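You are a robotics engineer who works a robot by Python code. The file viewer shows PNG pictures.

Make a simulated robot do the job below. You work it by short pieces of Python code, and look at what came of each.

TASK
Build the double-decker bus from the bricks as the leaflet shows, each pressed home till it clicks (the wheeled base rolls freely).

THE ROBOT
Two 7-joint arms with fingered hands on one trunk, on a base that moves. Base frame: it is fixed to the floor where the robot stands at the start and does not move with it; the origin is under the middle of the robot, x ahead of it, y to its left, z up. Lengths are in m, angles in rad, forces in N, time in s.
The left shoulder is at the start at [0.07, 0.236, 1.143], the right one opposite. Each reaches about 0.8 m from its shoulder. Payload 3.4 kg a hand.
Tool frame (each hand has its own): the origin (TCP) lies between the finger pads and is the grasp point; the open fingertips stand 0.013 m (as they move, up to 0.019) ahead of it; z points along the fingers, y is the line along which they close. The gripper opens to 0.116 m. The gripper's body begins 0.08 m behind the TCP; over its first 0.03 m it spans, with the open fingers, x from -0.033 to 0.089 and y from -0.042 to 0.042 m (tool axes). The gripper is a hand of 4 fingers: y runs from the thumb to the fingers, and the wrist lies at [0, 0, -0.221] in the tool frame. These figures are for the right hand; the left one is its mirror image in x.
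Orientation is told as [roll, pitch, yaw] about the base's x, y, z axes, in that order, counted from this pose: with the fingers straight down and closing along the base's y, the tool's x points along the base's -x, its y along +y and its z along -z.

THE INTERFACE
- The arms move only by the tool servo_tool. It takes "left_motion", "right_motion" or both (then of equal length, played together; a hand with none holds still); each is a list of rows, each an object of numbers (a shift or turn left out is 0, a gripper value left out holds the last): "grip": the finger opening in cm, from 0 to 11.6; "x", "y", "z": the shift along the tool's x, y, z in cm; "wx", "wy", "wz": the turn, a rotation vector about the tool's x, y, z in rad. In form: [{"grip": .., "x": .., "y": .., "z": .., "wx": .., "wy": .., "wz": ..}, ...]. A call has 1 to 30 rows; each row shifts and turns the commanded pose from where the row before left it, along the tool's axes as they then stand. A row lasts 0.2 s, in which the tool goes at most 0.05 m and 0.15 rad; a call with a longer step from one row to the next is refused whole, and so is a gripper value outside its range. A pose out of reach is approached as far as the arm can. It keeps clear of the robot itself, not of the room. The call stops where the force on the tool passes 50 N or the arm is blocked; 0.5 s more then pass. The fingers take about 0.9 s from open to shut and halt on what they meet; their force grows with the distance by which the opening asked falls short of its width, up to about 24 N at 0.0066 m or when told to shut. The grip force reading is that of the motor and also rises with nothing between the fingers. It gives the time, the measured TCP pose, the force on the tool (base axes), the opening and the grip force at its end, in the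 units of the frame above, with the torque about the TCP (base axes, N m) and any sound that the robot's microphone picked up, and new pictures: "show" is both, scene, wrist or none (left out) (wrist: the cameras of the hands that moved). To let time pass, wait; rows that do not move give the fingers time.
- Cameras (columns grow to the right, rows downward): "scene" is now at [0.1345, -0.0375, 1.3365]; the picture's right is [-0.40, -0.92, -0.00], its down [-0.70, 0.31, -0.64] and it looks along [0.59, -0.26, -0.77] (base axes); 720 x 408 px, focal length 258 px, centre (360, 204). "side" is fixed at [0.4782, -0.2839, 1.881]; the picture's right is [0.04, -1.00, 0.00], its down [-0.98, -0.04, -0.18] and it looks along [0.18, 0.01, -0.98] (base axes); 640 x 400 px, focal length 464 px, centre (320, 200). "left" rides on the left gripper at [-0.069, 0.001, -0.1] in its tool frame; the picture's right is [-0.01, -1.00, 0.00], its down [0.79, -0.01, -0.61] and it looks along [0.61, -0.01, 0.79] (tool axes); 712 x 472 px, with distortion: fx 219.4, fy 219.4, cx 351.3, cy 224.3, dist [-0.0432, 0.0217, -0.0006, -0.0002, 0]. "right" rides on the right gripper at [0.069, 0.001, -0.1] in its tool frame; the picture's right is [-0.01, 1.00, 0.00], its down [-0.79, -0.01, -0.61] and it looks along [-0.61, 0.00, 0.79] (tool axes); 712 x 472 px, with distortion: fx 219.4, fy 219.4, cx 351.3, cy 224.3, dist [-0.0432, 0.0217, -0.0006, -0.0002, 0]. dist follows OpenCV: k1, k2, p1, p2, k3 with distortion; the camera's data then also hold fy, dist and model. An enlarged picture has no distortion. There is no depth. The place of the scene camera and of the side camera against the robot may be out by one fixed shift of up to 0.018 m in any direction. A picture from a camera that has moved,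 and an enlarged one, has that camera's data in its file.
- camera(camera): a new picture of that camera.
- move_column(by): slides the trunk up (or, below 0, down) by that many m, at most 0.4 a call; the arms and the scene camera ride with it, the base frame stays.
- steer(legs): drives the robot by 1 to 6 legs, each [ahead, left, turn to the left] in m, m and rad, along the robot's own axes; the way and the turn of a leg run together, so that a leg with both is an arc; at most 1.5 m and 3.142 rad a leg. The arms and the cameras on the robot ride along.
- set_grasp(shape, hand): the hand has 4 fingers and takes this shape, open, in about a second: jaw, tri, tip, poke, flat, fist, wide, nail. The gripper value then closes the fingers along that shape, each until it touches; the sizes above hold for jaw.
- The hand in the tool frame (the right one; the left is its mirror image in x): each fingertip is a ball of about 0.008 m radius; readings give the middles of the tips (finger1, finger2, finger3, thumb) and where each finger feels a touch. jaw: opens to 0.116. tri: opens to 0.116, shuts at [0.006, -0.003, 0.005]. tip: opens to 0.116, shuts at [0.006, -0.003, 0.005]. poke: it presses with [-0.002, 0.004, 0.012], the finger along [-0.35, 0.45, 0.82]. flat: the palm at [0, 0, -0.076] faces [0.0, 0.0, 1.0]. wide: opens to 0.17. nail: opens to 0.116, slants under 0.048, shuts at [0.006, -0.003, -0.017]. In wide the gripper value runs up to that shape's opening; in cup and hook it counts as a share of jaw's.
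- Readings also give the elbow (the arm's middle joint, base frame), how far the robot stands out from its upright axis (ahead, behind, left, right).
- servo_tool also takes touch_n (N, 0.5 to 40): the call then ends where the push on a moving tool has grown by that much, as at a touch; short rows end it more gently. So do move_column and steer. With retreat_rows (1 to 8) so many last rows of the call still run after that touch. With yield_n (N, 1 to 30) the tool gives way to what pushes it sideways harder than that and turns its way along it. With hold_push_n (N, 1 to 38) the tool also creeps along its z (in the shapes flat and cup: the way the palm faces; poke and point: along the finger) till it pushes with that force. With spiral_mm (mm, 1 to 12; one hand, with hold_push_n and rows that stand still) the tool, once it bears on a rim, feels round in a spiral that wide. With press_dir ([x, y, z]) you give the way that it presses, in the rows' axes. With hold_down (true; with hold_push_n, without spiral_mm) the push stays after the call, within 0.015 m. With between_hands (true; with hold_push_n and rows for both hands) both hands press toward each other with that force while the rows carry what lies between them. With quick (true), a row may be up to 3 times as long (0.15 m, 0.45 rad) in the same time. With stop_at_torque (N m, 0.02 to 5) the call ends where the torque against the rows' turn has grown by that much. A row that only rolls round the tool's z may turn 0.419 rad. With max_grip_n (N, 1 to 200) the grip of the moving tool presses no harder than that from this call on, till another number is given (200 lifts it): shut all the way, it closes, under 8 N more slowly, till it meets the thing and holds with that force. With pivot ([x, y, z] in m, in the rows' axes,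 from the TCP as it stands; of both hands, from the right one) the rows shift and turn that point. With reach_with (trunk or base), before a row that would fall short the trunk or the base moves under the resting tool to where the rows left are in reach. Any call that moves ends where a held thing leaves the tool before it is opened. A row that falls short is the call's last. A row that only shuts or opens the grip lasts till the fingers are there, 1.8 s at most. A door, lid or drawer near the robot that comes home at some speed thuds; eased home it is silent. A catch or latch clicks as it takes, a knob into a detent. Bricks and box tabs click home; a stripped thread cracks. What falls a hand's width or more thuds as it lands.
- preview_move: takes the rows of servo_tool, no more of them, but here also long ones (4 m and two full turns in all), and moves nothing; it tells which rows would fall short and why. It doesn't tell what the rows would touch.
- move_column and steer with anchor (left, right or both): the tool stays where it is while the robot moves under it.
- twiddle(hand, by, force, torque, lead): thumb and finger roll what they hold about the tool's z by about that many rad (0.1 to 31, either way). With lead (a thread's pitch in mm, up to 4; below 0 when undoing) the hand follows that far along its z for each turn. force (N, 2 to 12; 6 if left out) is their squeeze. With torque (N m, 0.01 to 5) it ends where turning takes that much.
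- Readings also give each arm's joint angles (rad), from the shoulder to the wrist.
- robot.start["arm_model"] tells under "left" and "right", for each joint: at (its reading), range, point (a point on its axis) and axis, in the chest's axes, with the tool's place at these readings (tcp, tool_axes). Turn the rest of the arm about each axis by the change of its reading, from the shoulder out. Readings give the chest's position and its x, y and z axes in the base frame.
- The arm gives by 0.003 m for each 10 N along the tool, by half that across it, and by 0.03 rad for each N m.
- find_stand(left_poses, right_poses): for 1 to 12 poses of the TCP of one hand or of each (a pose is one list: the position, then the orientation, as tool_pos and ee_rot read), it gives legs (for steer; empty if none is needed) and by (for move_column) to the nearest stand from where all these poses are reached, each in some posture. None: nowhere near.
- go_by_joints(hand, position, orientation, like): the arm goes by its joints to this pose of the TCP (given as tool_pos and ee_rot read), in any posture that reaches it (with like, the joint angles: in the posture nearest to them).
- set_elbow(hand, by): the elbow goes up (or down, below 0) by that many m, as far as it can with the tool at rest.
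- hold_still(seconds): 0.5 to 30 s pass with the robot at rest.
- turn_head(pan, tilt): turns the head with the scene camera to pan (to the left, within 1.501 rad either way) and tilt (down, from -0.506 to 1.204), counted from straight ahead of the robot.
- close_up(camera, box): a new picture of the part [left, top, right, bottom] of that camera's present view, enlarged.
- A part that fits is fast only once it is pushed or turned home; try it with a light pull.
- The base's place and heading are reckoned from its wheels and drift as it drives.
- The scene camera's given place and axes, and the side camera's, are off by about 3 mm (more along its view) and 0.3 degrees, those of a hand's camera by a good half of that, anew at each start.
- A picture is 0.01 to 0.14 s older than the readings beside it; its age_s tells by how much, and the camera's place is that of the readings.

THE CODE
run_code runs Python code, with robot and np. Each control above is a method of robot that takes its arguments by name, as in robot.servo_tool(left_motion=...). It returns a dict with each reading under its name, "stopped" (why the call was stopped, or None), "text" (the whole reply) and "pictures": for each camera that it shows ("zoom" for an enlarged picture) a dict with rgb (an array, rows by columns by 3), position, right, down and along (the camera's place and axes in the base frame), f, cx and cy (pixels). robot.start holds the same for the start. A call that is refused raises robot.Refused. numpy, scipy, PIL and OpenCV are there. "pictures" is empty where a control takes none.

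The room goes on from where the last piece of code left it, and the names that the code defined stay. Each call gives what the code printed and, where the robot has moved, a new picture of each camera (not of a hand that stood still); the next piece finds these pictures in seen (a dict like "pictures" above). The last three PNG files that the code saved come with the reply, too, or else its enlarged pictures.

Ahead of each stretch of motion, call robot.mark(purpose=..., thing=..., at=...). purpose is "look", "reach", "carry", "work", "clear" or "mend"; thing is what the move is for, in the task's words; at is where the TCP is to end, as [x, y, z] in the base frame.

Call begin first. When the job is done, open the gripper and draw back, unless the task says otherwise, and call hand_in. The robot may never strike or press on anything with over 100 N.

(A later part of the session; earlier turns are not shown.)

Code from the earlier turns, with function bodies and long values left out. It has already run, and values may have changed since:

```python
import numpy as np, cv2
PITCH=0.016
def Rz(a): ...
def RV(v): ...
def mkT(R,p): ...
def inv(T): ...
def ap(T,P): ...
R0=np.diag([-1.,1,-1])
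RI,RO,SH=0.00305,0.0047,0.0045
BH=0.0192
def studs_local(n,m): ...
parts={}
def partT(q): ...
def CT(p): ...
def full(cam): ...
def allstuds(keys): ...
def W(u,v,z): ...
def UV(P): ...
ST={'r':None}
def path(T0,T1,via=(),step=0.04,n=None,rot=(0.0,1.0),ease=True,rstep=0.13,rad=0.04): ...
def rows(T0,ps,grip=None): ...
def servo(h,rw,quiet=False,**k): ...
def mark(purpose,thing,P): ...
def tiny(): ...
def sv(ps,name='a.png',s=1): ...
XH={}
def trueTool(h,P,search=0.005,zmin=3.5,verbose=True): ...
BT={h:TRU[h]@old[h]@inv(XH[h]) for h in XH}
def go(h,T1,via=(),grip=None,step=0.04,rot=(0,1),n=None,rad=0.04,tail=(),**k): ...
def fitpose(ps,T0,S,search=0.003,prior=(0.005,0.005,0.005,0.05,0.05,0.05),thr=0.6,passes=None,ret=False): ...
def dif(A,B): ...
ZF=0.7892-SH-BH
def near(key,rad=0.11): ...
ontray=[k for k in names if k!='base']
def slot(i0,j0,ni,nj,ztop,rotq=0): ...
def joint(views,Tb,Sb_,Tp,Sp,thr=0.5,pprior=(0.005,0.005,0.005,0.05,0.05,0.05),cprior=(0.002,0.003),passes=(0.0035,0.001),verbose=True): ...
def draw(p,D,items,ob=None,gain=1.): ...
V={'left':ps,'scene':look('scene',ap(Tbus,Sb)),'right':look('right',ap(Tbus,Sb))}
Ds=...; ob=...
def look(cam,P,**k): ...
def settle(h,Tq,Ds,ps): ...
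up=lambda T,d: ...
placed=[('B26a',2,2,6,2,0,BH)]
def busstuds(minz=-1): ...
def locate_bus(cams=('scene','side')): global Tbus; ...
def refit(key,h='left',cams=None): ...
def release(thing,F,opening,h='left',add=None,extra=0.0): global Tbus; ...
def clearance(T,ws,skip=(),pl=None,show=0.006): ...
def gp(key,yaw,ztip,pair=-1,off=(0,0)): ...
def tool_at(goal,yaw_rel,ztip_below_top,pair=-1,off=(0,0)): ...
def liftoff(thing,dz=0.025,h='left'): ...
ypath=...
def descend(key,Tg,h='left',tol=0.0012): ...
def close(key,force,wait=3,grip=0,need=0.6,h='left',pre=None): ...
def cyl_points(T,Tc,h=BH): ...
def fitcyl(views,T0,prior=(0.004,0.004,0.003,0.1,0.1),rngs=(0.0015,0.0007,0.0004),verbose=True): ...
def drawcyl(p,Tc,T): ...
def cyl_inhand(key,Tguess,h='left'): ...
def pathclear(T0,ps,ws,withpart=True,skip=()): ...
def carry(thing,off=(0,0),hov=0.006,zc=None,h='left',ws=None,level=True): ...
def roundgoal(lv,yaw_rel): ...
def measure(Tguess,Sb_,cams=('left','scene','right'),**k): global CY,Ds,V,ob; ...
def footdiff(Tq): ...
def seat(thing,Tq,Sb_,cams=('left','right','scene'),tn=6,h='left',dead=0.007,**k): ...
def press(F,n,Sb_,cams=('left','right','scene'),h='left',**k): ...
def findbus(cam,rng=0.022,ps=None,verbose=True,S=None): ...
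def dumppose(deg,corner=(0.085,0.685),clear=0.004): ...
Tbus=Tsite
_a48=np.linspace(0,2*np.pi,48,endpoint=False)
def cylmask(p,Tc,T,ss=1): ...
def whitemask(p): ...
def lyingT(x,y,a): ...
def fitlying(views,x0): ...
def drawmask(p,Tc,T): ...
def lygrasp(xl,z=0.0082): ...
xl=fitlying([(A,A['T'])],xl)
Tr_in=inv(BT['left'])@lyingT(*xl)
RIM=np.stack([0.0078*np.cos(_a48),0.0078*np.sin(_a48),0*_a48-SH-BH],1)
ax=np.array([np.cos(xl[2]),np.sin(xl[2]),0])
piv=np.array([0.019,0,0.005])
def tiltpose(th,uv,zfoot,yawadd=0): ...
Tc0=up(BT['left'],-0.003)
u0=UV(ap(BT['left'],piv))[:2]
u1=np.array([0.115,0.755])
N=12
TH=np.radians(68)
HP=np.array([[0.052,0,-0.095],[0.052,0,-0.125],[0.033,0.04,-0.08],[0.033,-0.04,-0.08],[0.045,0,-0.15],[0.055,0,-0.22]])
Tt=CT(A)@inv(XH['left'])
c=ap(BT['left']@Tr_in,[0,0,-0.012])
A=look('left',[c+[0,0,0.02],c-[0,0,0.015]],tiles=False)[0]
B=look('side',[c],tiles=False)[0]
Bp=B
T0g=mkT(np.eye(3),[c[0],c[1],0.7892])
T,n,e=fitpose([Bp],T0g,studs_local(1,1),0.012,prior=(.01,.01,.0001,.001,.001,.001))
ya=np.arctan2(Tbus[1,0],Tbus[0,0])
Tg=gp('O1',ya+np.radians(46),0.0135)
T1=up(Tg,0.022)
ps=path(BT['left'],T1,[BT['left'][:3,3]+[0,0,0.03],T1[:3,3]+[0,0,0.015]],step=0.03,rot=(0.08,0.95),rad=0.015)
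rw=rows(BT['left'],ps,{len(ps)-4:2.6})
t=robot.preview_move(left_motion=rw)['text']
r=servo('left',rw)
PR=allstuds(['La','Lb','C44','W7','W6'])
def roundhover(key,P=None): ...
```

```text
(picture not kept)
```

```python
XN=-0.0187
def roundin(key,P):
    T=trueTool('left',P,search=0.003,verbose=False); BT['left']=T; q=parts[key]
    p0=full('left'); p0['T']=T@XH['left']; ps=look('left',[[q['x'],q['y'],q['z']]],p0=p0,tiles=False); ps[0]['T']=p0['T']
    Tq,n,e=fitpose(ps,partT(q),studs_local(1,1),0.004,prior=(.005,.005,.00005,.001,.001,.001))
    if n: q.update(x=Tq[0,3],y=Tq[1,3])
    c=ap(inv(T),Tq[:3,3]); print('round in tool',c*1000,n); return c
def roundpick(key,yaw,P,ztip=0.0135,force=3):
    Tg=gp(key,yaw,ztip,off=(-0.019-XN,-0.0004))
    r=go('left',Tg,via=[Tg[:3,3]+[0,0,min(0.028,0.7*(BT['left'][2,3]-Tg[2,3]))]],step=0.014,rad=0.006,rot=(0,0.4))
    for k in range(3):
        c=roundin(key,P)
        if abs(c[0]-XN)<0.00035 and abs(c[1])<0.0015: break
        r=servo('left',[dict(x=float(c[0]-XN)*100,y=float(c[1]-0.0004)*100)],quiet=True)
    r=servo('left',[dict(grip=0),{}],max_grip_n=force)
    if r['left_grasp_force']<0.5*force: r=servo('left',[{},{}])
    print(r['left_fingertips']); c=roundin(key,P)
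    return cyl_inhand(key,partT(parts[key]))
im=roundpick('O1',ya+np.radians(46),PR); sv([im])
```

```text
left t=199.7 uvz [0.098  0.7396 0.7824] rp [ 0.004 -0.001] yaw -63.46 F [-0.7, 0.5, 0.8] M [0.03, 0.01, 0.01] w 0.0259 g 0.0 | left joints allow a turn about the tool's z of: [1.571, -4.712]
round in tool [-18.7318  -0.1008  -5.7876] 1
left t=201.4 uvz [0.0979 0.7393 0.7823] rp [ 0.004 -0.002] yaw -63.46 F [0.0, -0.7, 0.1] M [-0.01, 0.0, -0.04] w 0.0018 g 3.6 | left joints allow a turn about the tool's z of: [1.571, -4.712]
[[-0.0192, 0.0094, 0.005], [0.0188, 0.0062, 0.006], [0.019, -0.0057, 0.0058], [-0.019, -0.012, 0.0052]]
round in tool [-14.6778  -0.7857  -5.816 ] 1
cyl n [80] e 0.24 sd [0.1  0.11 0.25 0.2  0.2 ]
in tool [-0.0143 -0.0008 -0.0053] axis [-0.015   0.0058 -0.9999]
at 201 s; pictures: scene, left, side, a.png
```

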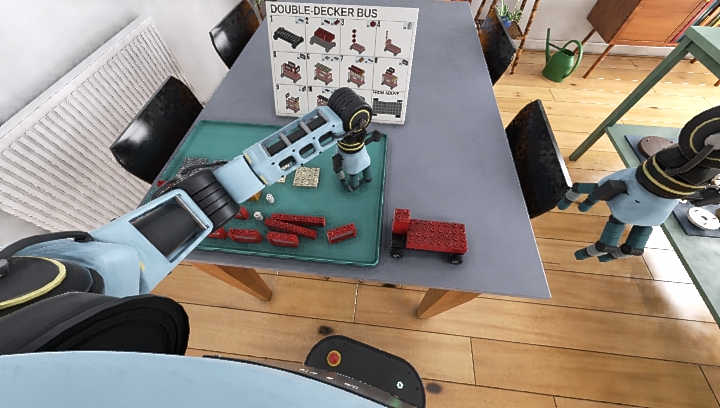

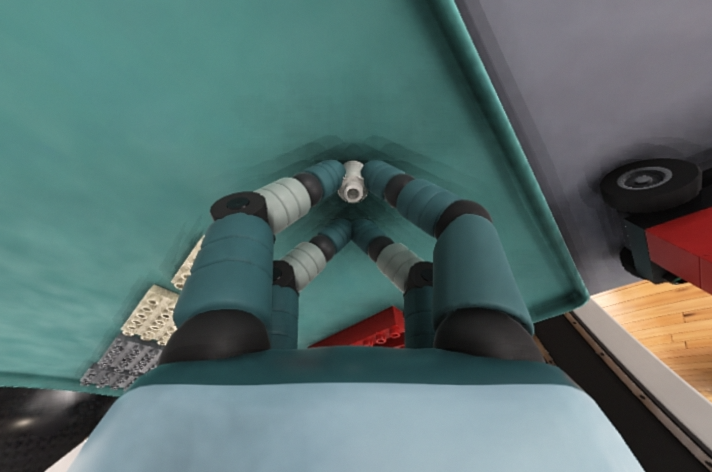

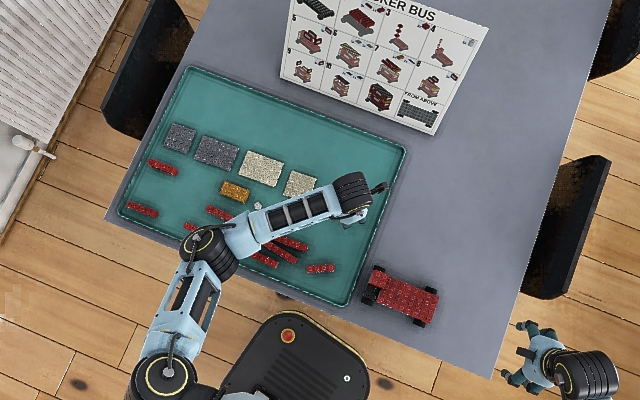

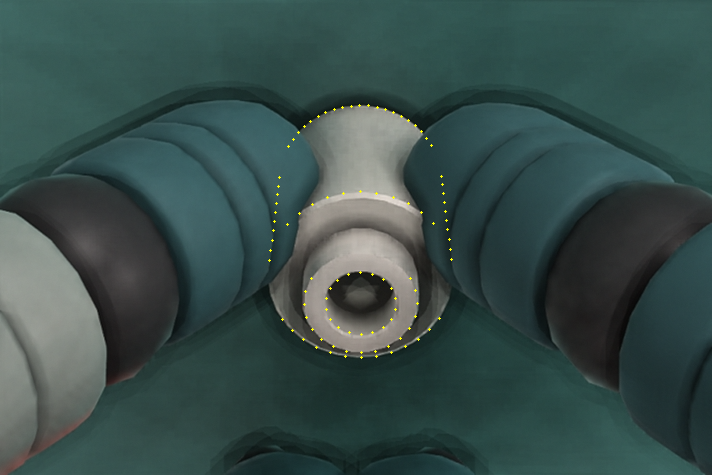

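```python
XN=-0.0193
mark('mend','white round brick',BT['left'][:3,3])
r=servo('left',[dict(grip=2.2)],quiet=True)
def centre(key,P,zt,tol=0.0003,maxit=4):
    zs=0.005-(BH+SH-zt)   # stud top in the tool frame
    for k in range(maxit):
        c=roundin(key,P)
        if abs(c[0]-XN)<tol and abs(c[1])<0.0012 and abs(c[2]-zs)<0.0012: break
        r=servo('left',[dict(x=float(c[0]-XN)*100,y=float(c[1])*100,z=float(c[2]-zs)*100)],quiet=True)
    return c
def slideclose(key,P,force=4,dz=0.06,n=6):
    r=servo('left',[dict(z=dz,grip=0)]+[dict(z=dz)]*(n-1),max_grip_n=force); print(r['left_fingertips'])
    c=roundin(key,P); return cyl_inhand(key,partT(parts[key]))
centre('O1',PR,0.0165)
im=slideclose('O1',PR); sv([im])
```

```text
round in tool [-14.874   -0.8194  -6.178 ] 0
round in tool [-18.0287  -0.8538  -1.8194] 0
round in tool [-19.6669   0.5969  -2.0113] 0
round in tool [-19.7131   0.6333  -1.9876] 0
left t=206.7 uvz [0.095  0.736  0.7834] rp [ 0.003 -0.001] yaw -63.51 F [-0.1, 1.0, 0.4] M [0.02, 0.02, -0.01] w 0.0 g 4.2 | left joints allow a turn about the tool's z of: [1.571, -4.712]
[[-0.0185, 0.0057, 0.0056], [0.0188, 0.005, 0.0057], [0.0194, -0.0075, 0.0053], [-0.0188, -0.0061, 0.005]]
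round in tool [-18.9363  -0.7016  -5.1394] 0
cyl n [14] e 0.46 sd [0.71 0.69 1.81 0.84 0.99]
in tool [-0.0197  0.0001 -0.0035] axis [-0.1127  0.0605 -0.9918]
at 208 s; pictures: scene, left, side, a.png
```

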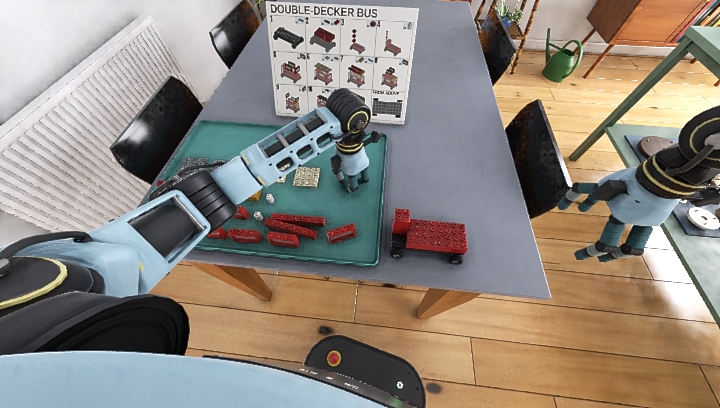

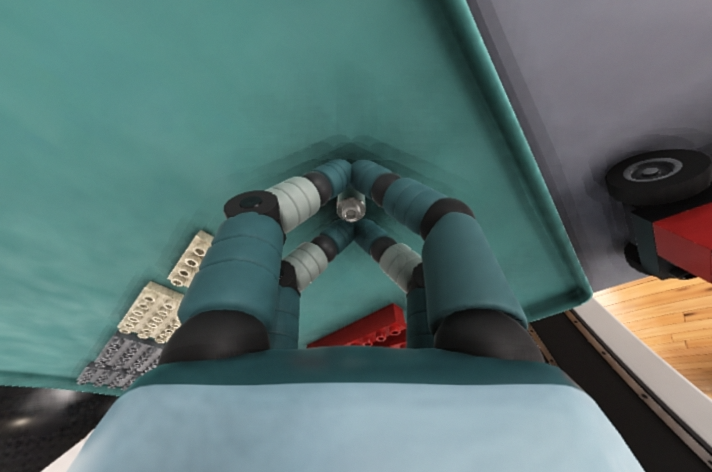

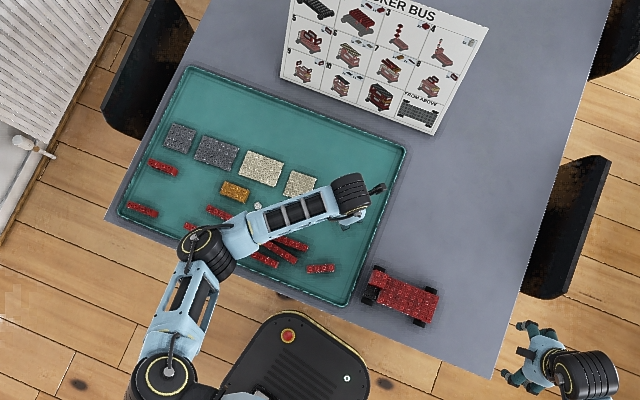

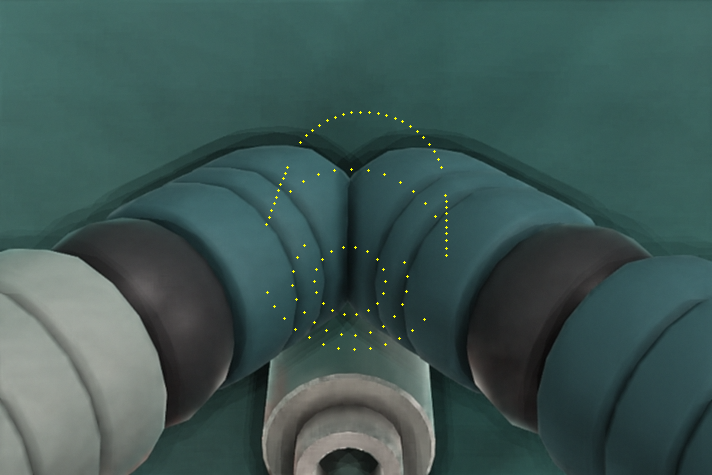

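```python
def findround(key,cam,rad=0.02,Tc=None):
    q=parts[key]; P=np.array([[q['x']+a,q['y']+b,q['z']] for a in (-rad*.6,rad*.6) for b in (-rad*.6,rad*.6)])
    p0=full(cam)
    if Tc is not None: p0['T']=Tc
    ps=look(cam,P,p0=p0,tiles=False)
    if Tc is not None: ps[0]['T']=Tc
    T,n,e=fitpose(ps,partT(q),studs_local(1,1),rad,prior=(.02,.02,.00005,.001,.001,.001))
    print('findround',cam,n,UV(T[:3,3]),dif(partT(q),T)[:2])
    if n: q.update(x=T[0,3],y=T[1,3])
    return n,ps[0]
BT['left']=trueTool('left',PR,search=0.003,verbose=False)
n,p=findround('O1','left',Tc=BT['left']@XH['left']); assert n
print(ap(inv(BT['left']),partT(parts['O1'])[:3,3]))
Tg=gp('O1',ya+np.radians(46),0.0135,off=(-0.019-XN,0)); T1=up(Tg,0.042)
mark('mend','white round brick',Tg[:3,3])
r=go('left',T1,via=[BT['left'][:3,3]+[0,0,0.028]],step=0.02,rad=0.008,grip={0:0.45},max_grip_n=200); print(r['left_fingertips'])
BT['left']=trueTool('left',PR,search=0.003); print(dif(T1,BT['left']))
n,p=findround('O1','left',0.005,Tc=BT['left']@XH['left']); sv([p])
```

```text
findround left 1 [0.0973 0.7349 0.7892] [-12.25 -11.82]
[-0.0021  0.0001 -0.0054]
left t=212.5 uvz [0.0842 0.724  0.8254] rp [0. 0.] yaw -63.91 F [-0.4, -0.4, -0.5] M [0.01, -0.04, -0.01] w 0.0036 g 0.1 | left joints allow a turn about the tool's z of: [1.571, -4.538]
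[[-0.0189, 0.0094, 0.0052], [0.0192, 0.0107, 0.005], [0.0189, -0.0102, 0.0052], [-0.0189, -0.0099, 0.0046]]
left pnp [-0.0011 -0.0016  0.0001  0.      0.0007  0.0012] 22 0.056
[-1.58  0.4   0.49 -0.    0.01  0.11]
findround left 1 [0.0973 0.735  0.7892] [-0.04  0.11]
at 213 s; pictures: scene, left, side, a.png
```

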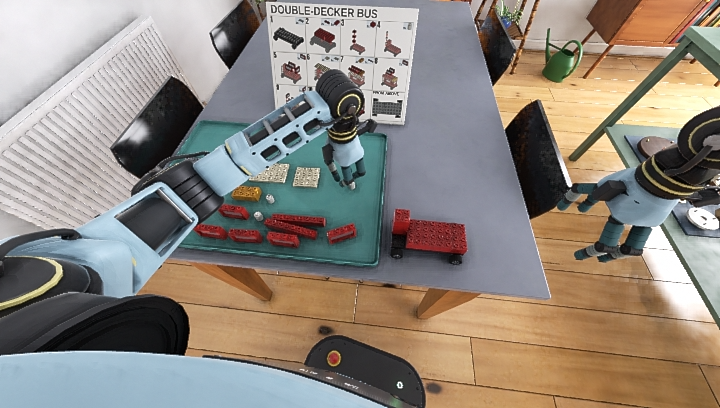

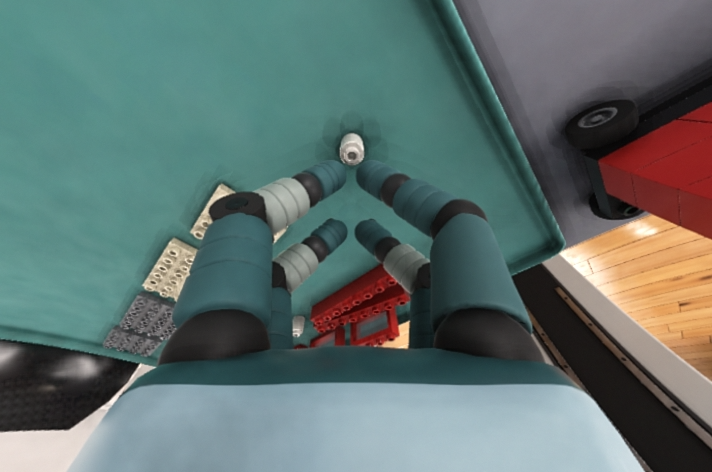

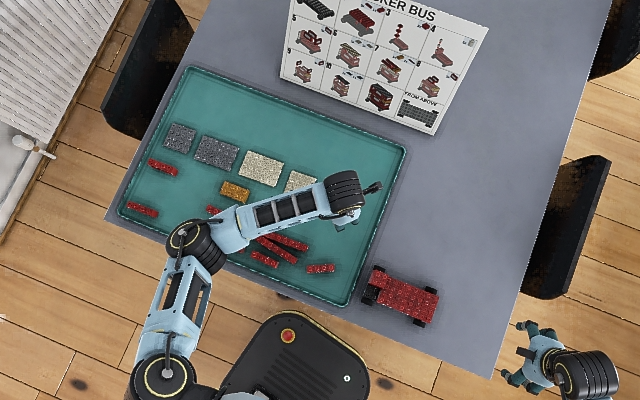

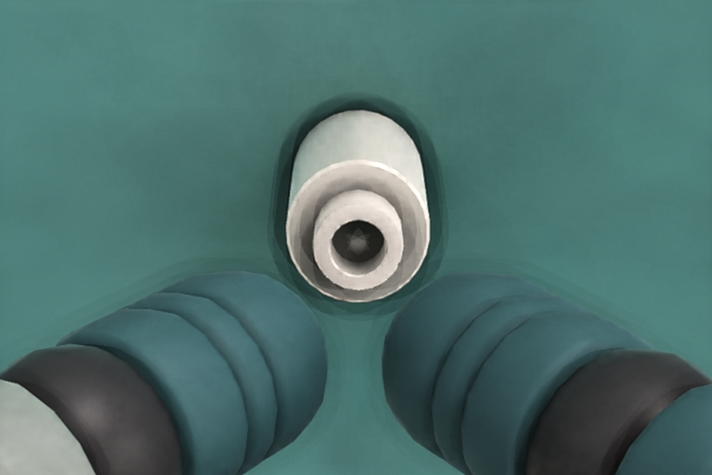

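```python
def toolerr(key,P):
    BT['left']=trueTool('left',P,search=0.003,verbose=False); c=ap(inv(BT['left']),partT(parts[key])[:3,3]); print('round in tool (map)',c*1000); return c
def wedge(key,yaw,P,ztip=0.0135):
    Tg=gp(key,yaw,ztip,off=(-0.019-XN,0))
    r=go('left',up(Tg,0.031-ztip),step=0.012,quiet=True)
    c=toolerr(key,P)
    if abs(c[0]-XN)>0.0006 or abs(c[1])>0.0006:
        r=go('left',up(Tg,0.030-ztip),n=1,quiet=True); c=toolerr(key,P)
    ps=[up(Tg,d) for d in np.linspace(BT['left'][2,3]-Tg[2,3]-0.001,0,8)]
    r=servo('left',rows(BT['left'],ps),touch_n=14); print(r['left_fingertips'])
    c=roundin(key,P); return r,c
r,c=wedge('O1',ya+np.radians(46),PR)
im=cyl_inhand('O1',partT(parts['O1'])); sv([im])
```

```text
round in tool (map) [-20.1707   0.0264  12.6571]
round in tool (map) [-19.1558  -0.1874  11.1849]
left t=216.1 uvz [0.0826 0.7209 0.7849] rp [ 0.    -0.009] yaw -63.86 F [-0.6, -0.3, 3.6] M [-0.02, -0.05, -0.01] w 0.0038 g 0.1 | left joints allow a turn about the tool's z of: [1.571, -4.712]
[[-0.019, 0.0113, 0.0056], [0.0192, 0.0107, 0.005], [0.0189, -0.0102, 0.0052], [-0.0185, -0.0118, 0.0055]]
round in tool [-20.0422   0.3072  -4.0477] 1
cyl n [84] e 0.32 sd [0.1  0.1  0.26 0.16 0.16]
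in tool [-0.0199  0.0004 -0.0041] axis [-0.0207  0.0019 -0.9998]
at 216 s; pictures: scene, left, side, a.png
```

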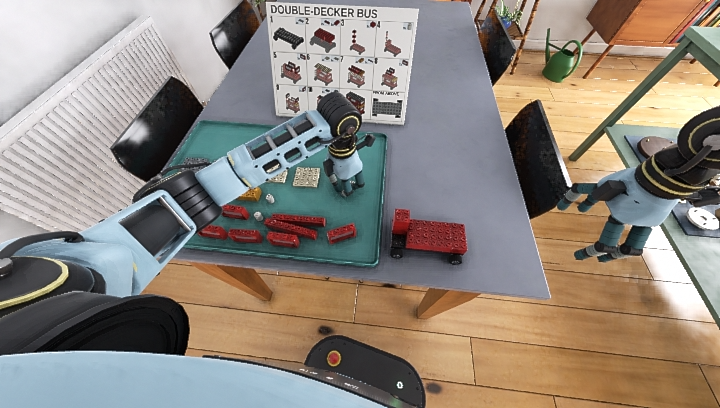

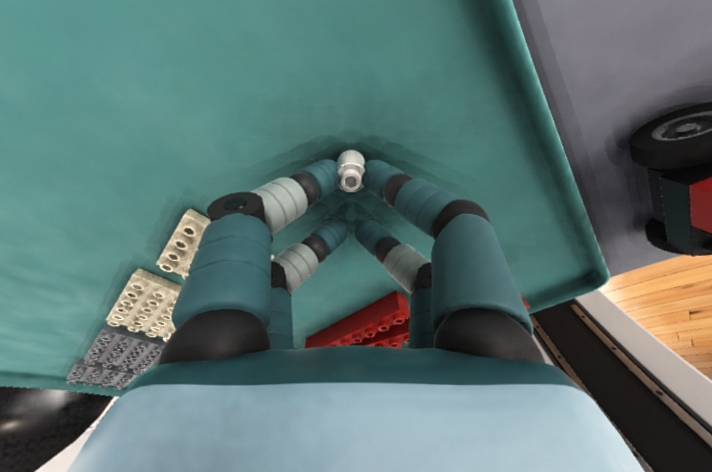

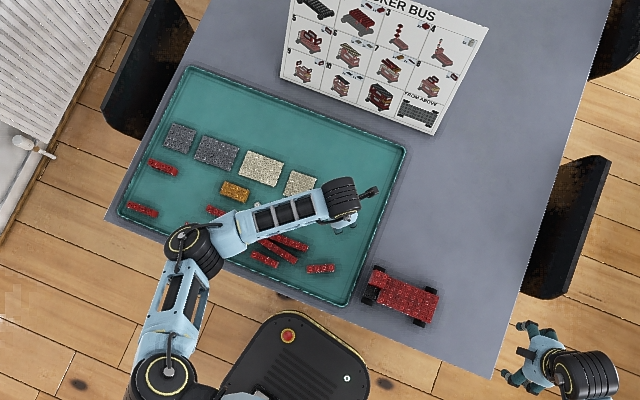

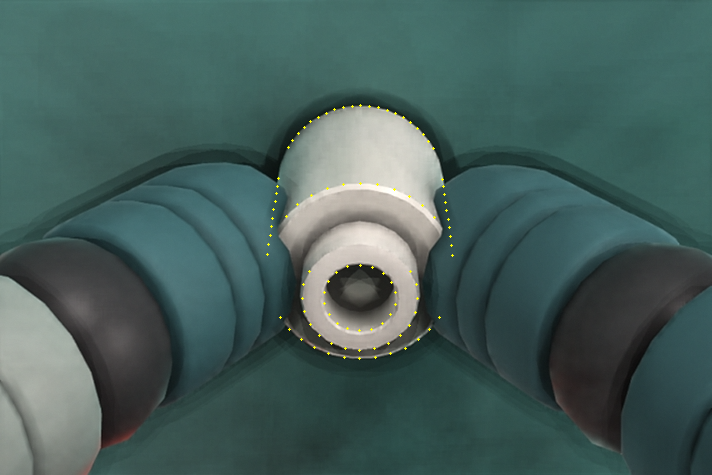

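```python
goal=roundgoal(0,np.radians(46))
BT['left']=up(BT['left'],-0.0012)
Tpart=carry('white round brick',hov=0.004)
Tq=measure(Tpart,busstuds()); print('in tool',(XH['left']@inv(Ds['left']@CT(V['left'][0]))@Tq)[:3,3]); sv(CY[:1])
```

```text
tilt [-0.11 -1.19 -0.  ]
path clearance (np.float64(0.003949047093913986), 'base', 9, 10)
left t=218.7 uvz [0.2027 0.558  0.8181] rp [-0.001  0.001] yaw -63.51 F [0.6, 0.1, 0.3] M [0.0, 0.0, -0.01] w 0.005 g 0.0 | left_touch: [[-0.0191, 0.0076, 0.0051], -, -, [-0.0194, -0.0082, 0.0054]] ; left joints allow a turn about the tool's z of: [2.269, -3.84]
 left/b n=15 e=0.62 scene/b n=26 e=0.32  sd [5.   5.   5.   2.85 2.85 2.85]
cyl n [77] e 0.35 sd [0.11 0.11 0.31 0.17 0.18]
rel(bus axes) [ 0.3  -0.77  7.48 -1.07  0.68  0.09] foot [ 0.02  -1.213  7.488]
in tool [-0.02    0.     -0.0048]
at 219 s; pictures: scene, left, side, a.png
```

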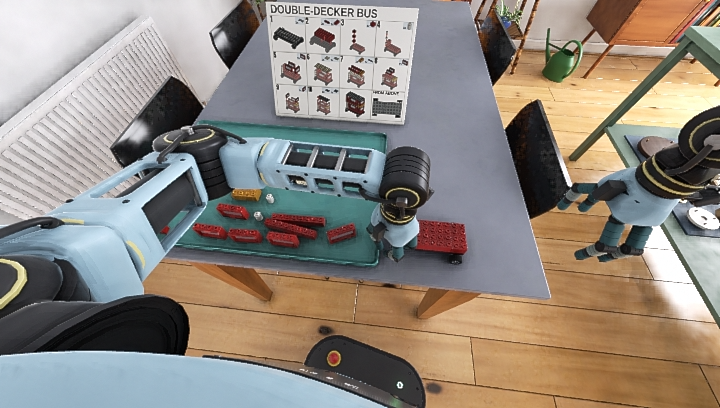

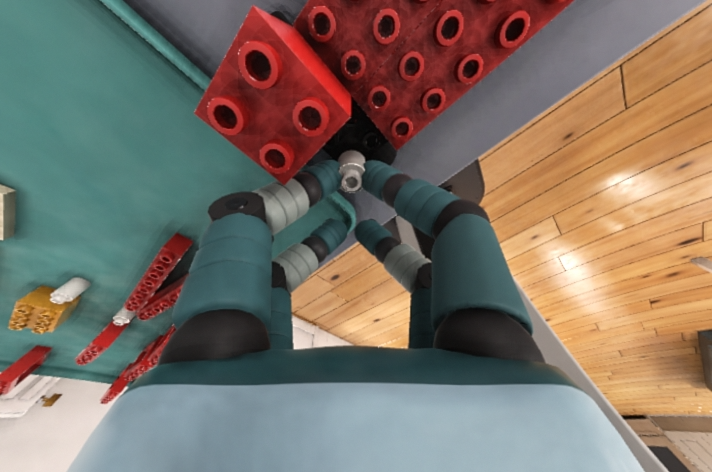

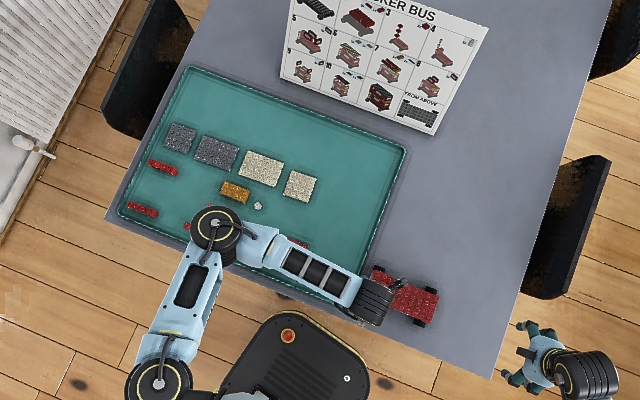

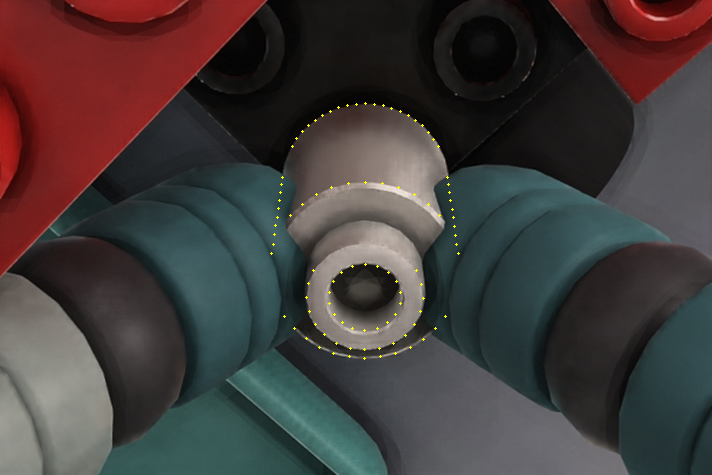

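```python
print({c:dif(Tbus,inv(Ds[c])@Tbus) for c in Ds})
for cam in ('scene','right','left'): T,n,e,ps=findbus(cam)
ims=[draw(p,Ds[c],[(Tbus,busstuds(),(255,255,0))],ob,1.3) for c in ('scene','left') for p in V[c]]
sv(ims[:2],'a.png')
```

```text
{'left': array([-0.71,  0.67,  0.11,  0.05, -0.01,  0.13]), 'scene': array([ 0.23,  0.37, -0.46, -0.25,  0.02, -0.09])}
bus scene 26 0.15 peak 17.7/17.6 [0.2887 0.5972 0.7963] [ 0.29  0.34 -0.57 -0.45 -0.03 -0.11]
bus right 36 0.23 peak 22.3/20.4 [0.2863 0.599  0.7962] [-2.11  2.15 -0.71 -0.09  0.33  0.1 ]
bus left 14 0.29 peak 10.2/8.6 [0.2876 0.5975 0.797 ] [-0.76  0.62  0.07 -0.08  0.05  0.2 ]
at 219 s; pictures: a.png
```

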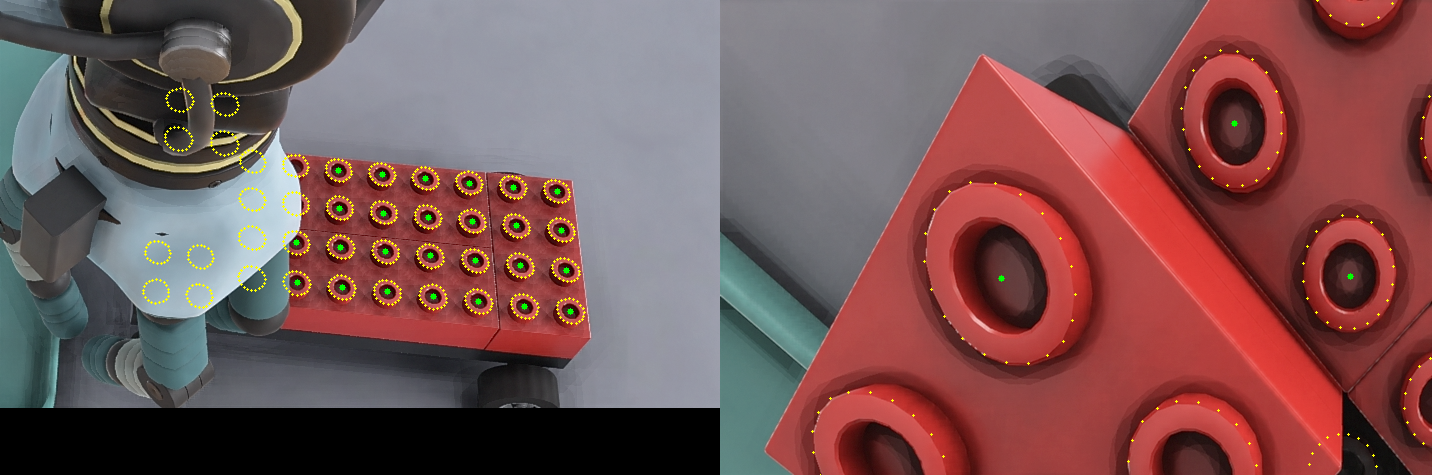

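```python
def cells(p): return np.array([[(i-4.5)*PITCH,(j-1.5)*PITCH,p[6]] for i in range(p[1],p[1]+p[3]) for j in range(p[2],p[2]+p[4])])
def checkparts(cams=('scene','right','left'),keys=None,Vv=None):
    S=busstuds(); Vv=Vv or {c:look(c,ap(Tbus,S)) for c in cams}
    for p in placed:
        if keys and p[0] not in keys: continue
        C=cells(p); m=np.array([np.abs(C-s).sum(1).min()<1e-6 for s in S])
        if m.sum()==0: continue
        g=slot(p[1],p[2],p[3],p[4],p[6]); Sp=ap(inv(g),S[m])
        Tq_,_,_=joint(Vv,Tbus,S[~m],Tbus@g,Sp,verbose=False,cprior=(0.003,0.01),pprior=(0.003,0.003,0.003,0.03,0.03,0.03))
        print(p[0],dif(Tbus@g,Tq_))
    return Vv
Vv=checkparts(); tiny()
```

```text
B26a [-0.02 -0.29 -0.05  0.41 -0.11  0.06]
B26b [ 0.01  0.35  0.1  -0.43  0.01 -0.03]
B24 [ 0.06 -0.08 -0.07  0.38  0.14 -0.07]
Q3 [-0.07 -0.71  0.37  0.78 -0.05  0.11]
at 219 s; pictures: t.png
```

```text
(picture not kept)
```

```python
Tq=measure(Tpart,busstuds())
Tq,d,r=seat('white round brick',Tq,busstuds(),tn=2,dead=0.012); print(d,r['left_fingertips']); print('in tool',(XH['left']@inv(Ds['left']@CT(V['left'][0]))@Tq)[:3,3]); sv(CY[:1])
```

```text
left/b n=15 e=0.62 scene/b n=26 e=0.32  sd [5.   5.   5.   2.85 2.85 2.85]
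cyl n [77] e 0.38 sd [0.11 0.11 0.3  0.17 0.17]
rel(bus axes) [ 0.3  -0.77  7.48 -1.08  0.68  0.09] foot [ 0.0206 -1.2204  7.4822]
touch [1.0, -1.2, 1.6] [-0.01, -0.01, 0.01] []
 left/b n=15 e=0.56 scene/b n=27 e=0.33  sd [5.   5.   5.   2.85 2.85 2.85]
cyl n [75] e 0.37 sd [0.11 0.11 0.31 0.17 0.18]
rel(bus axes) [ 0.08  1.96  3.83 -1.    0.51  0.07] foot [-0.1302  1.5455  3.8372]
[-0.13  1.55  3.84 -1.    0.51  0.07] [[-0.0191, 0.0106, 0.0054], [0.0192, 0.0107, 0.005], [0.0189, -0.0102, 0.0052], [-0.0195, -0.0101, 0.0041]]
in tool [-0.0203  0.0003 -0.0051]
at 221 s; pictures: scene, left, side, a.png
```

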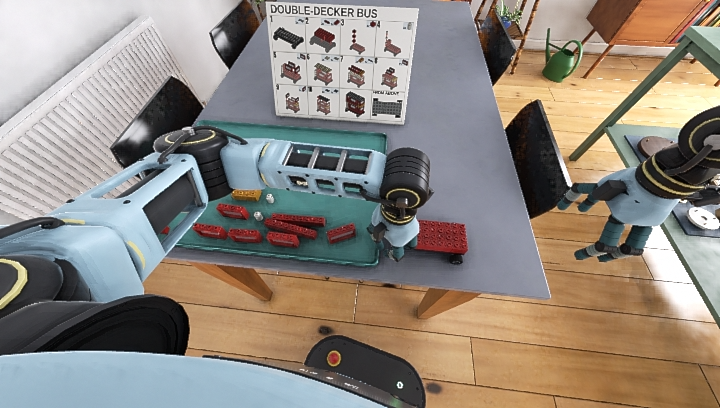

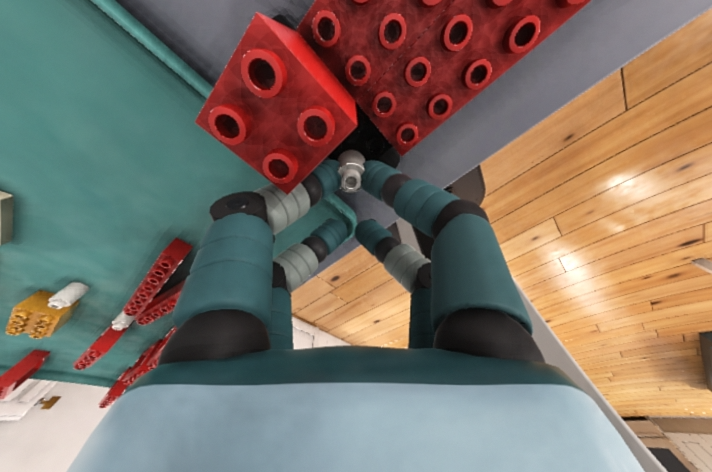

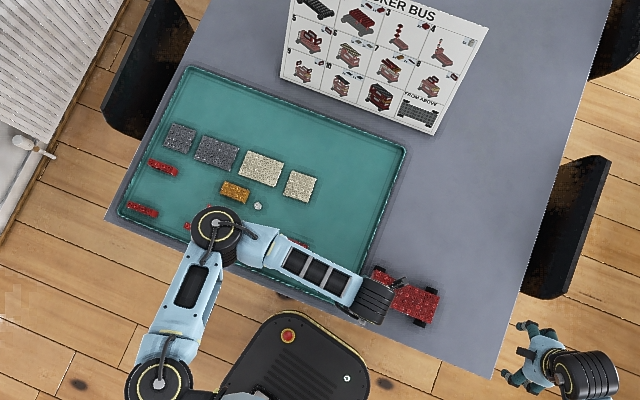

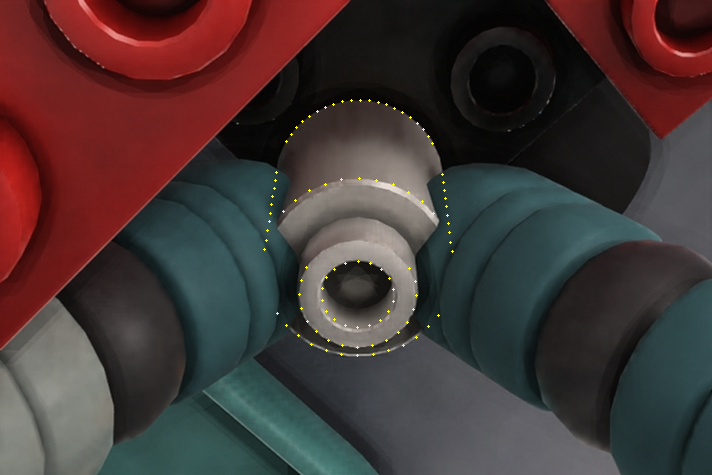

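```python
Tq,d,r=seat('white round brick',Tq,busstuds(),tn=2,dead=0.02); print(d); print('in tool',(XH['left']@inv(Ds['left']@CT(V['left'][0]))@Tq)[:3,3]); sv(CY[:1])
```

```text
touch [-0.2, -0.1, -0.4] [0.01, -0.01, -0.02] []
 left/b n=13 e=0.40 scene/b n=27 e=0.33  sd [5.   5.   5.   2.85 2.85 2.85]
cyl n [77] e 0.38 sd [0.1  0.11 0.3  0.18 0.18]
rel(bus axes) [-0.63 -1.14  1.96  1.73 -0.53  0.06] foot [-0.4095 -0.4251  1.9734]
[-0.41 -0.43  1.97  1.73 -0.53  0.06]
in tool [-0.0195 -0.0008 -0.0047]
at 222 s; pictures: scene, side, a.png
```

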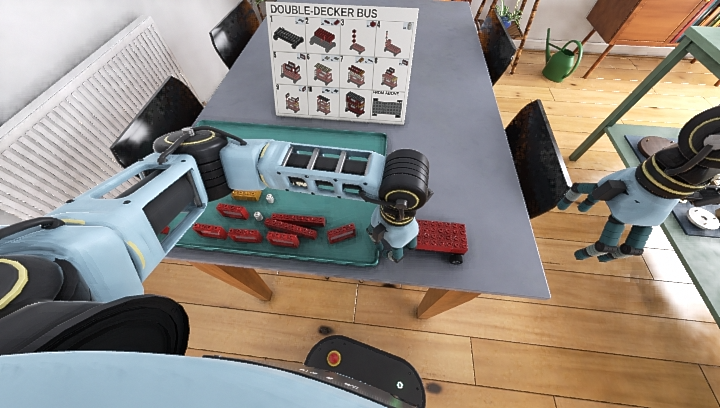

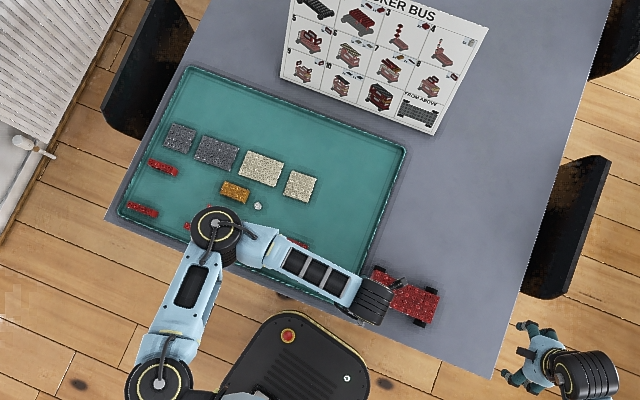

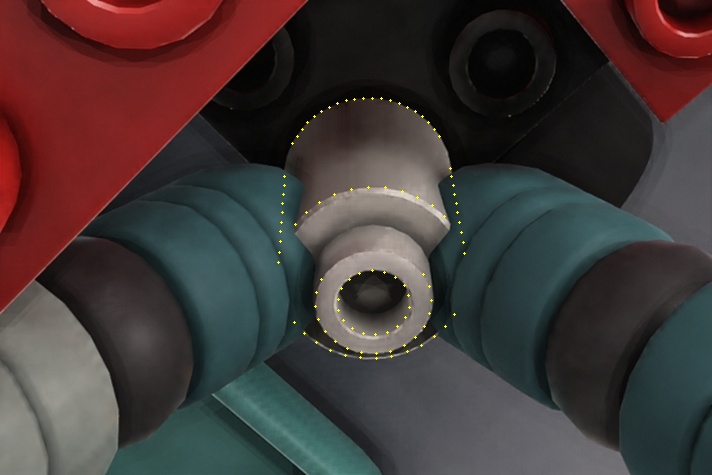

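```python
settle('left',Tq,Ds,V['left'])
T1=mkT(np.eye(3),Tbus[:3,:3]@[0.0001,0.0004,0])@BT['left']
ps=[up(T1,-0.001*k) for k in range(1,7)]
r=servo('left',rows(BT['left'],ps),touch_n=6); print(r['left_fingertips'])
Tq=measure(up(Tbus@goal,0.001),busstuds()); print('in tool',(XH['left']@inv(Ds['left']@CT(V['left'][0]))@Tq)[:3,3]); sv(CY[:1])
```

```text
left t=224.3 uvz [0.2023 0.5601 0.8083] rp [ 0.001 -0.004] yaw -63.68 F [-0.9, 0.9, 5.2] M [-0.09, -0.03, 0.02] w 0.005 g 0.0 | left_touch: [[-0.0193, 0.0073, 0.0038], -, -, [-0.0186, -0.0078, 0.0036]] ; left joints allow a turn about the tool's z of: [2.443, -4.014] ; heard: click
[[-0.019, 0.0098, 0.0036], [0.0192, 0.0107, 0.005], [0.0189, -0.0102, 0.0052], [-0.0181, -0.0107, 0.0032]]
 left/b n=14 e=0.62 scene/b n=27 e=0.35  sd [5.   5.   5.   2.85 2.85 2.85]
cyl n [76] e 0.29 sd [0.11 0.12 0.29 0.24 0.19]
rel(bus axes) [-0.31 -0.22 -0.57 -0.4   0.3   0.04] foot [-0.429  -0.3815 -0.5664]
in tool [-0.0197 -0.0004 -0.006 ]
at 224 s; pictures: scene, left, side, a.png
```

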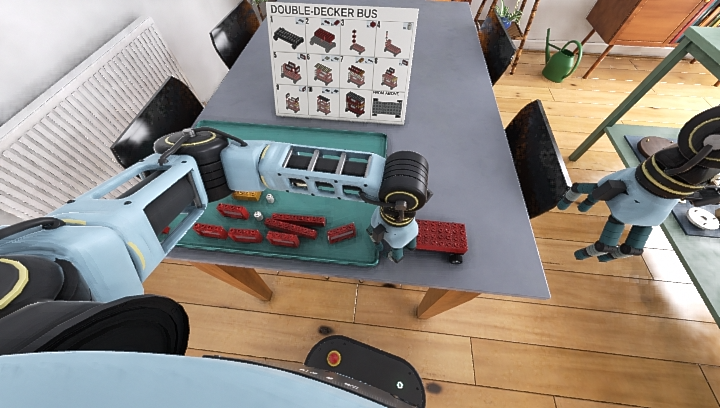

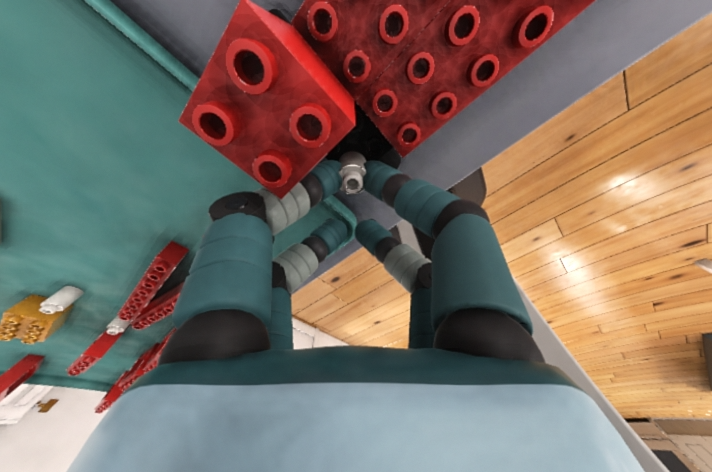

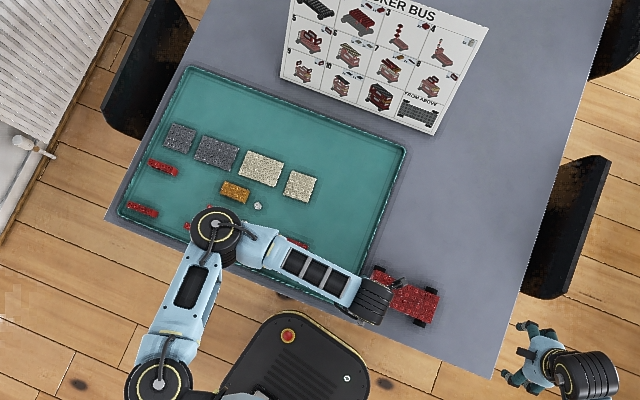

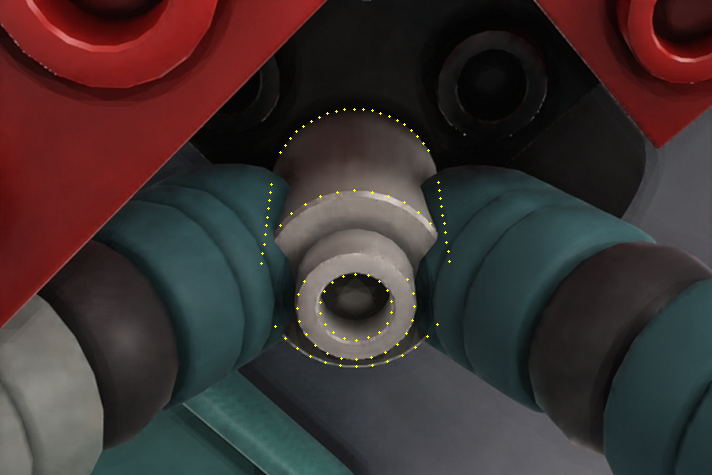

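```python
settle('left',Tq,Ds,V['left'])
print(clearance(up(BT['left'],0.0005),[(0.022,0.022)],skip=['O1']))
ok=release('white round brick',5,2.2,add=('O1',0,0,1,1,0,BH),extra=0.0005)
for k in ('O2','O3'):
    out=[]
    for yaw in range(-80,161,10):
        c=clearance(gp(k,np.radians(yaw),0.0135),[(0.007,0.005)],skip=['O2','O3'] if k=='O3' else [k],show=0.01)
        out.append((yaw,min(c.values()) if c else 10))
    print(k,out)
for lv in (1,2):
    print(lv,[(a,min(list(clearance(tool_at(slot(0,0,1,1,BH*(lv+1)),np.radians(a),0.0055),[(0.005,0.005),(0.026,0.026)],show=0.01).values())+[10])) for a in range(50,131,10)])
tiny()
```

```text
{'th-@B26b': 3.8, 'th-base': 4.4, 'f1-@Q1': 4.6, 'f1-@Q2': 4.6, 'f1-base': 5.2}
left t=225.2 uvz [0.204  0.559  0.8096] rp [ 0.001 -0.002] yaw -63.68 F [0.1, 0.1, -0.8] M [-0.05, 0.02, 0.0] w 0.0224 g 0.1 | left joints allow a turn about the tool's z of: [2.443, -4.014]
[[-0.0191, 0.0185, 0.0042], [0.0192, 0.0193, 0.0044], [0.0183, -0.0186, 0.0046], [-0.019, -0.0193, 0.0045]]
free
O2 [(-80, -7.4), (-70, -1.8), (-60, -2.1), (-50, -1.7), (-40, 0.8), (-30, 2.1), (-20, -0.9), (-10, -2.4), (0, -0.4), (10, 3.8), (20, 3.6), (30, 1.9), (40, 3.6), (50, 7.3), (60, 10), (70, 10), (80, 10), (90, 10), (100, 10), (110, 10), (120, 10), (130, 8.4), (140, 7.4), (150, 6.6), (160, 6.4)]
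O3 [(-80, -16.4), (-70, -11.8), (-60, -6.7), (-50, -5.8), (-40, -5.8), (-30, -9.0), (-20, -9.0), (-10, -8.6), (0, -7.1), (10, -6.1), (20, -10.7), (30, -13.7), (40, -9.5), (50, -11.6), (60, -13.7), (70, -11.3), (80, -11.5), (90, -11.7), (100, -8.9), (110, -3.2), (120, 2.4), (130, -0.8), (140, -5.8), (150, -9.0), (160, -9.0)]
1 [(50, 2.9), (60, 2.9), (70, 2.9), (80, 2.9), (90, 2.9), (100, 2.9), (110, 2.9), (120, -0.1), (130, -6.0)]
2 [(50, 5.2), (60, 8.9), (70, 10), (80, 10), (90, 10), (100, 10), (110, 7.1), (120, 3.2), (130, -0.4)]
at 225 s; pictures: scene, left, side, t.png
```

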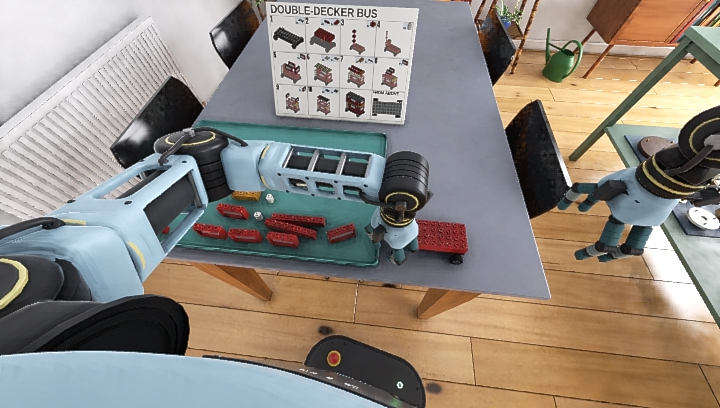

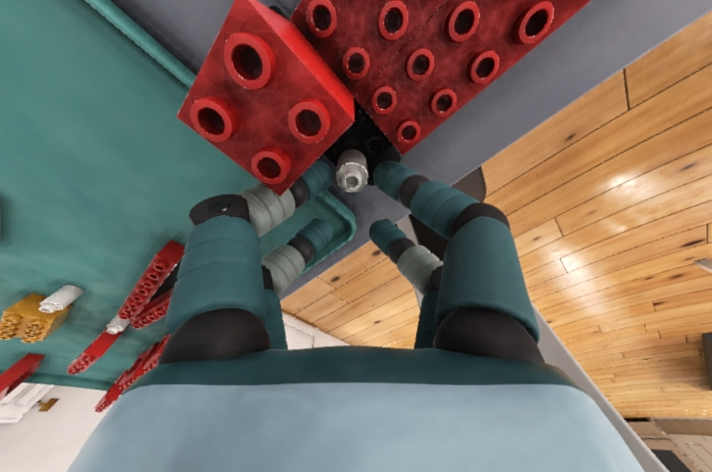

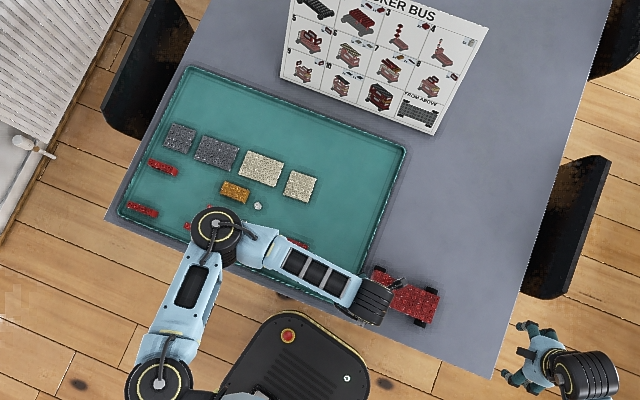

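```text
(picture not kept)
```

```python
def reach(thing,Tg,opening,zh=0.832,h='left',zc=None,rot=(0.15,0.95),skip=()):
    T1=Tg.copy(); T1[2,3]=zh; p0=BT[h][:3,3]
    top=max([0]+[p[6] for p in placed])+Tbus[2,3]
    zc=zc or max(0.87,p0[2]+0.05,top+0.045)
    ps=ypath(BT[h],T1,[[p0[0],p0[1],zc],[T1[0,3],T1[1,3],max(zh+0.03,0.865)]],step=0.045,rot=rot,rad=0.025)
    gi=max(4,len(ps)//3); w0=ST['r'][h+'_gripper_width']
    c=[pathclear(BT[h],ps[:gi+3],(w0,w0),withpart=False),pathclear(ps[gi-1],ps[gi:],(opening/100,)*2,withpart=False)]; print('path',len(ps),[(round(x[0]*1000,1),)+x[1:] for x in c])
    if min(x[0] for x in c)<0.001: raise Exception('path too tight')
    mark('reach',thing,Tg[:3,3])
    r=servo(h,rows(BT[h],ps,{gi:opening})); BT[h]=T1; return r
Tg=gp('O2',np.radians(50),0.0135)
r=reach('second white round brick',Tg,0.45,zh=0.8255,rot=(0.25,0.95)); print(r['left_fingertips'])
PR=near('O2',0.13); PR=PR[np.linalg.norm(PR[:,:2]-[parts['O2']['x'],parts['O2']['y']],axis=1)>0.005]
T=trueTool('left',PR); print(dif(BT['left'],T)); BT['left']=T
n,p=findround('O2','left',0.005,Tc=T@XH['left']); locate_bus(); Vv=checkparts(('scene','right','side')); sv([Vv['scene'][0],Vv['right'][0]])
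```

```text
path 22 [(np.float64(2.8), '@O1', 0, 10), (np.float64(23.8), 'O2', 14, 15)]
left t=230.8 uvz [-0.085   0.6642  0.8219] rp [-0.004  0.004] yaw 49.99 F [-0.2, 0.1, 0.2] M [0.01, 0.0, 0.01] w 0.0044 g 0.1 | left joints allow a turn about the tool's z of: [3.491, -2.443]
[[-0.0186, 0.0102, 0.0048], [0.0188, 0.0099, 0.0042], [0.02, -0.0093, 0.0041], [-0.0192, -0.0101, 0.0047]]
left pnp [-0.0008 -0.0006 -0.0002 -0.0004 -0.0003  0.0003] 33 0.125
[ 2.   -4.42  2.05  0.15  0.23 -0.04]
findround left 1 [-0.1041  0.6671  0.7892] [-0.08 -0.01]
bus scene 37 0.13 peak 25.5/21.1 [0.2903 0.5974 0.7961] [ 1.9   0.48 -0.76 -0.23 -0.17 -0.15]
bus side 37 0.2 peak 22.1/18.1 [0.2904 0.597  0.7951] [ 2.05  0.08 -1.83 -0.01 -0.16 -0.07]
B26a [-0.05 -0.26 -0.02  0.34 -0.03  0.07]
B26b [-0.02  0.29  0.16 -0.65  0.04 -0.02]
B24 [ 0.08 -0.1  -0.08  0.31  0.08 -0.03]
Q3 [ 0.13 -0.24 -0.26  0.59  0.04  0.2 ]
O1 [-0.1  -0.08 -0.33 -0.   -0.    0.  ]
at 231 s; pictures: scene, left, side, a.png
```

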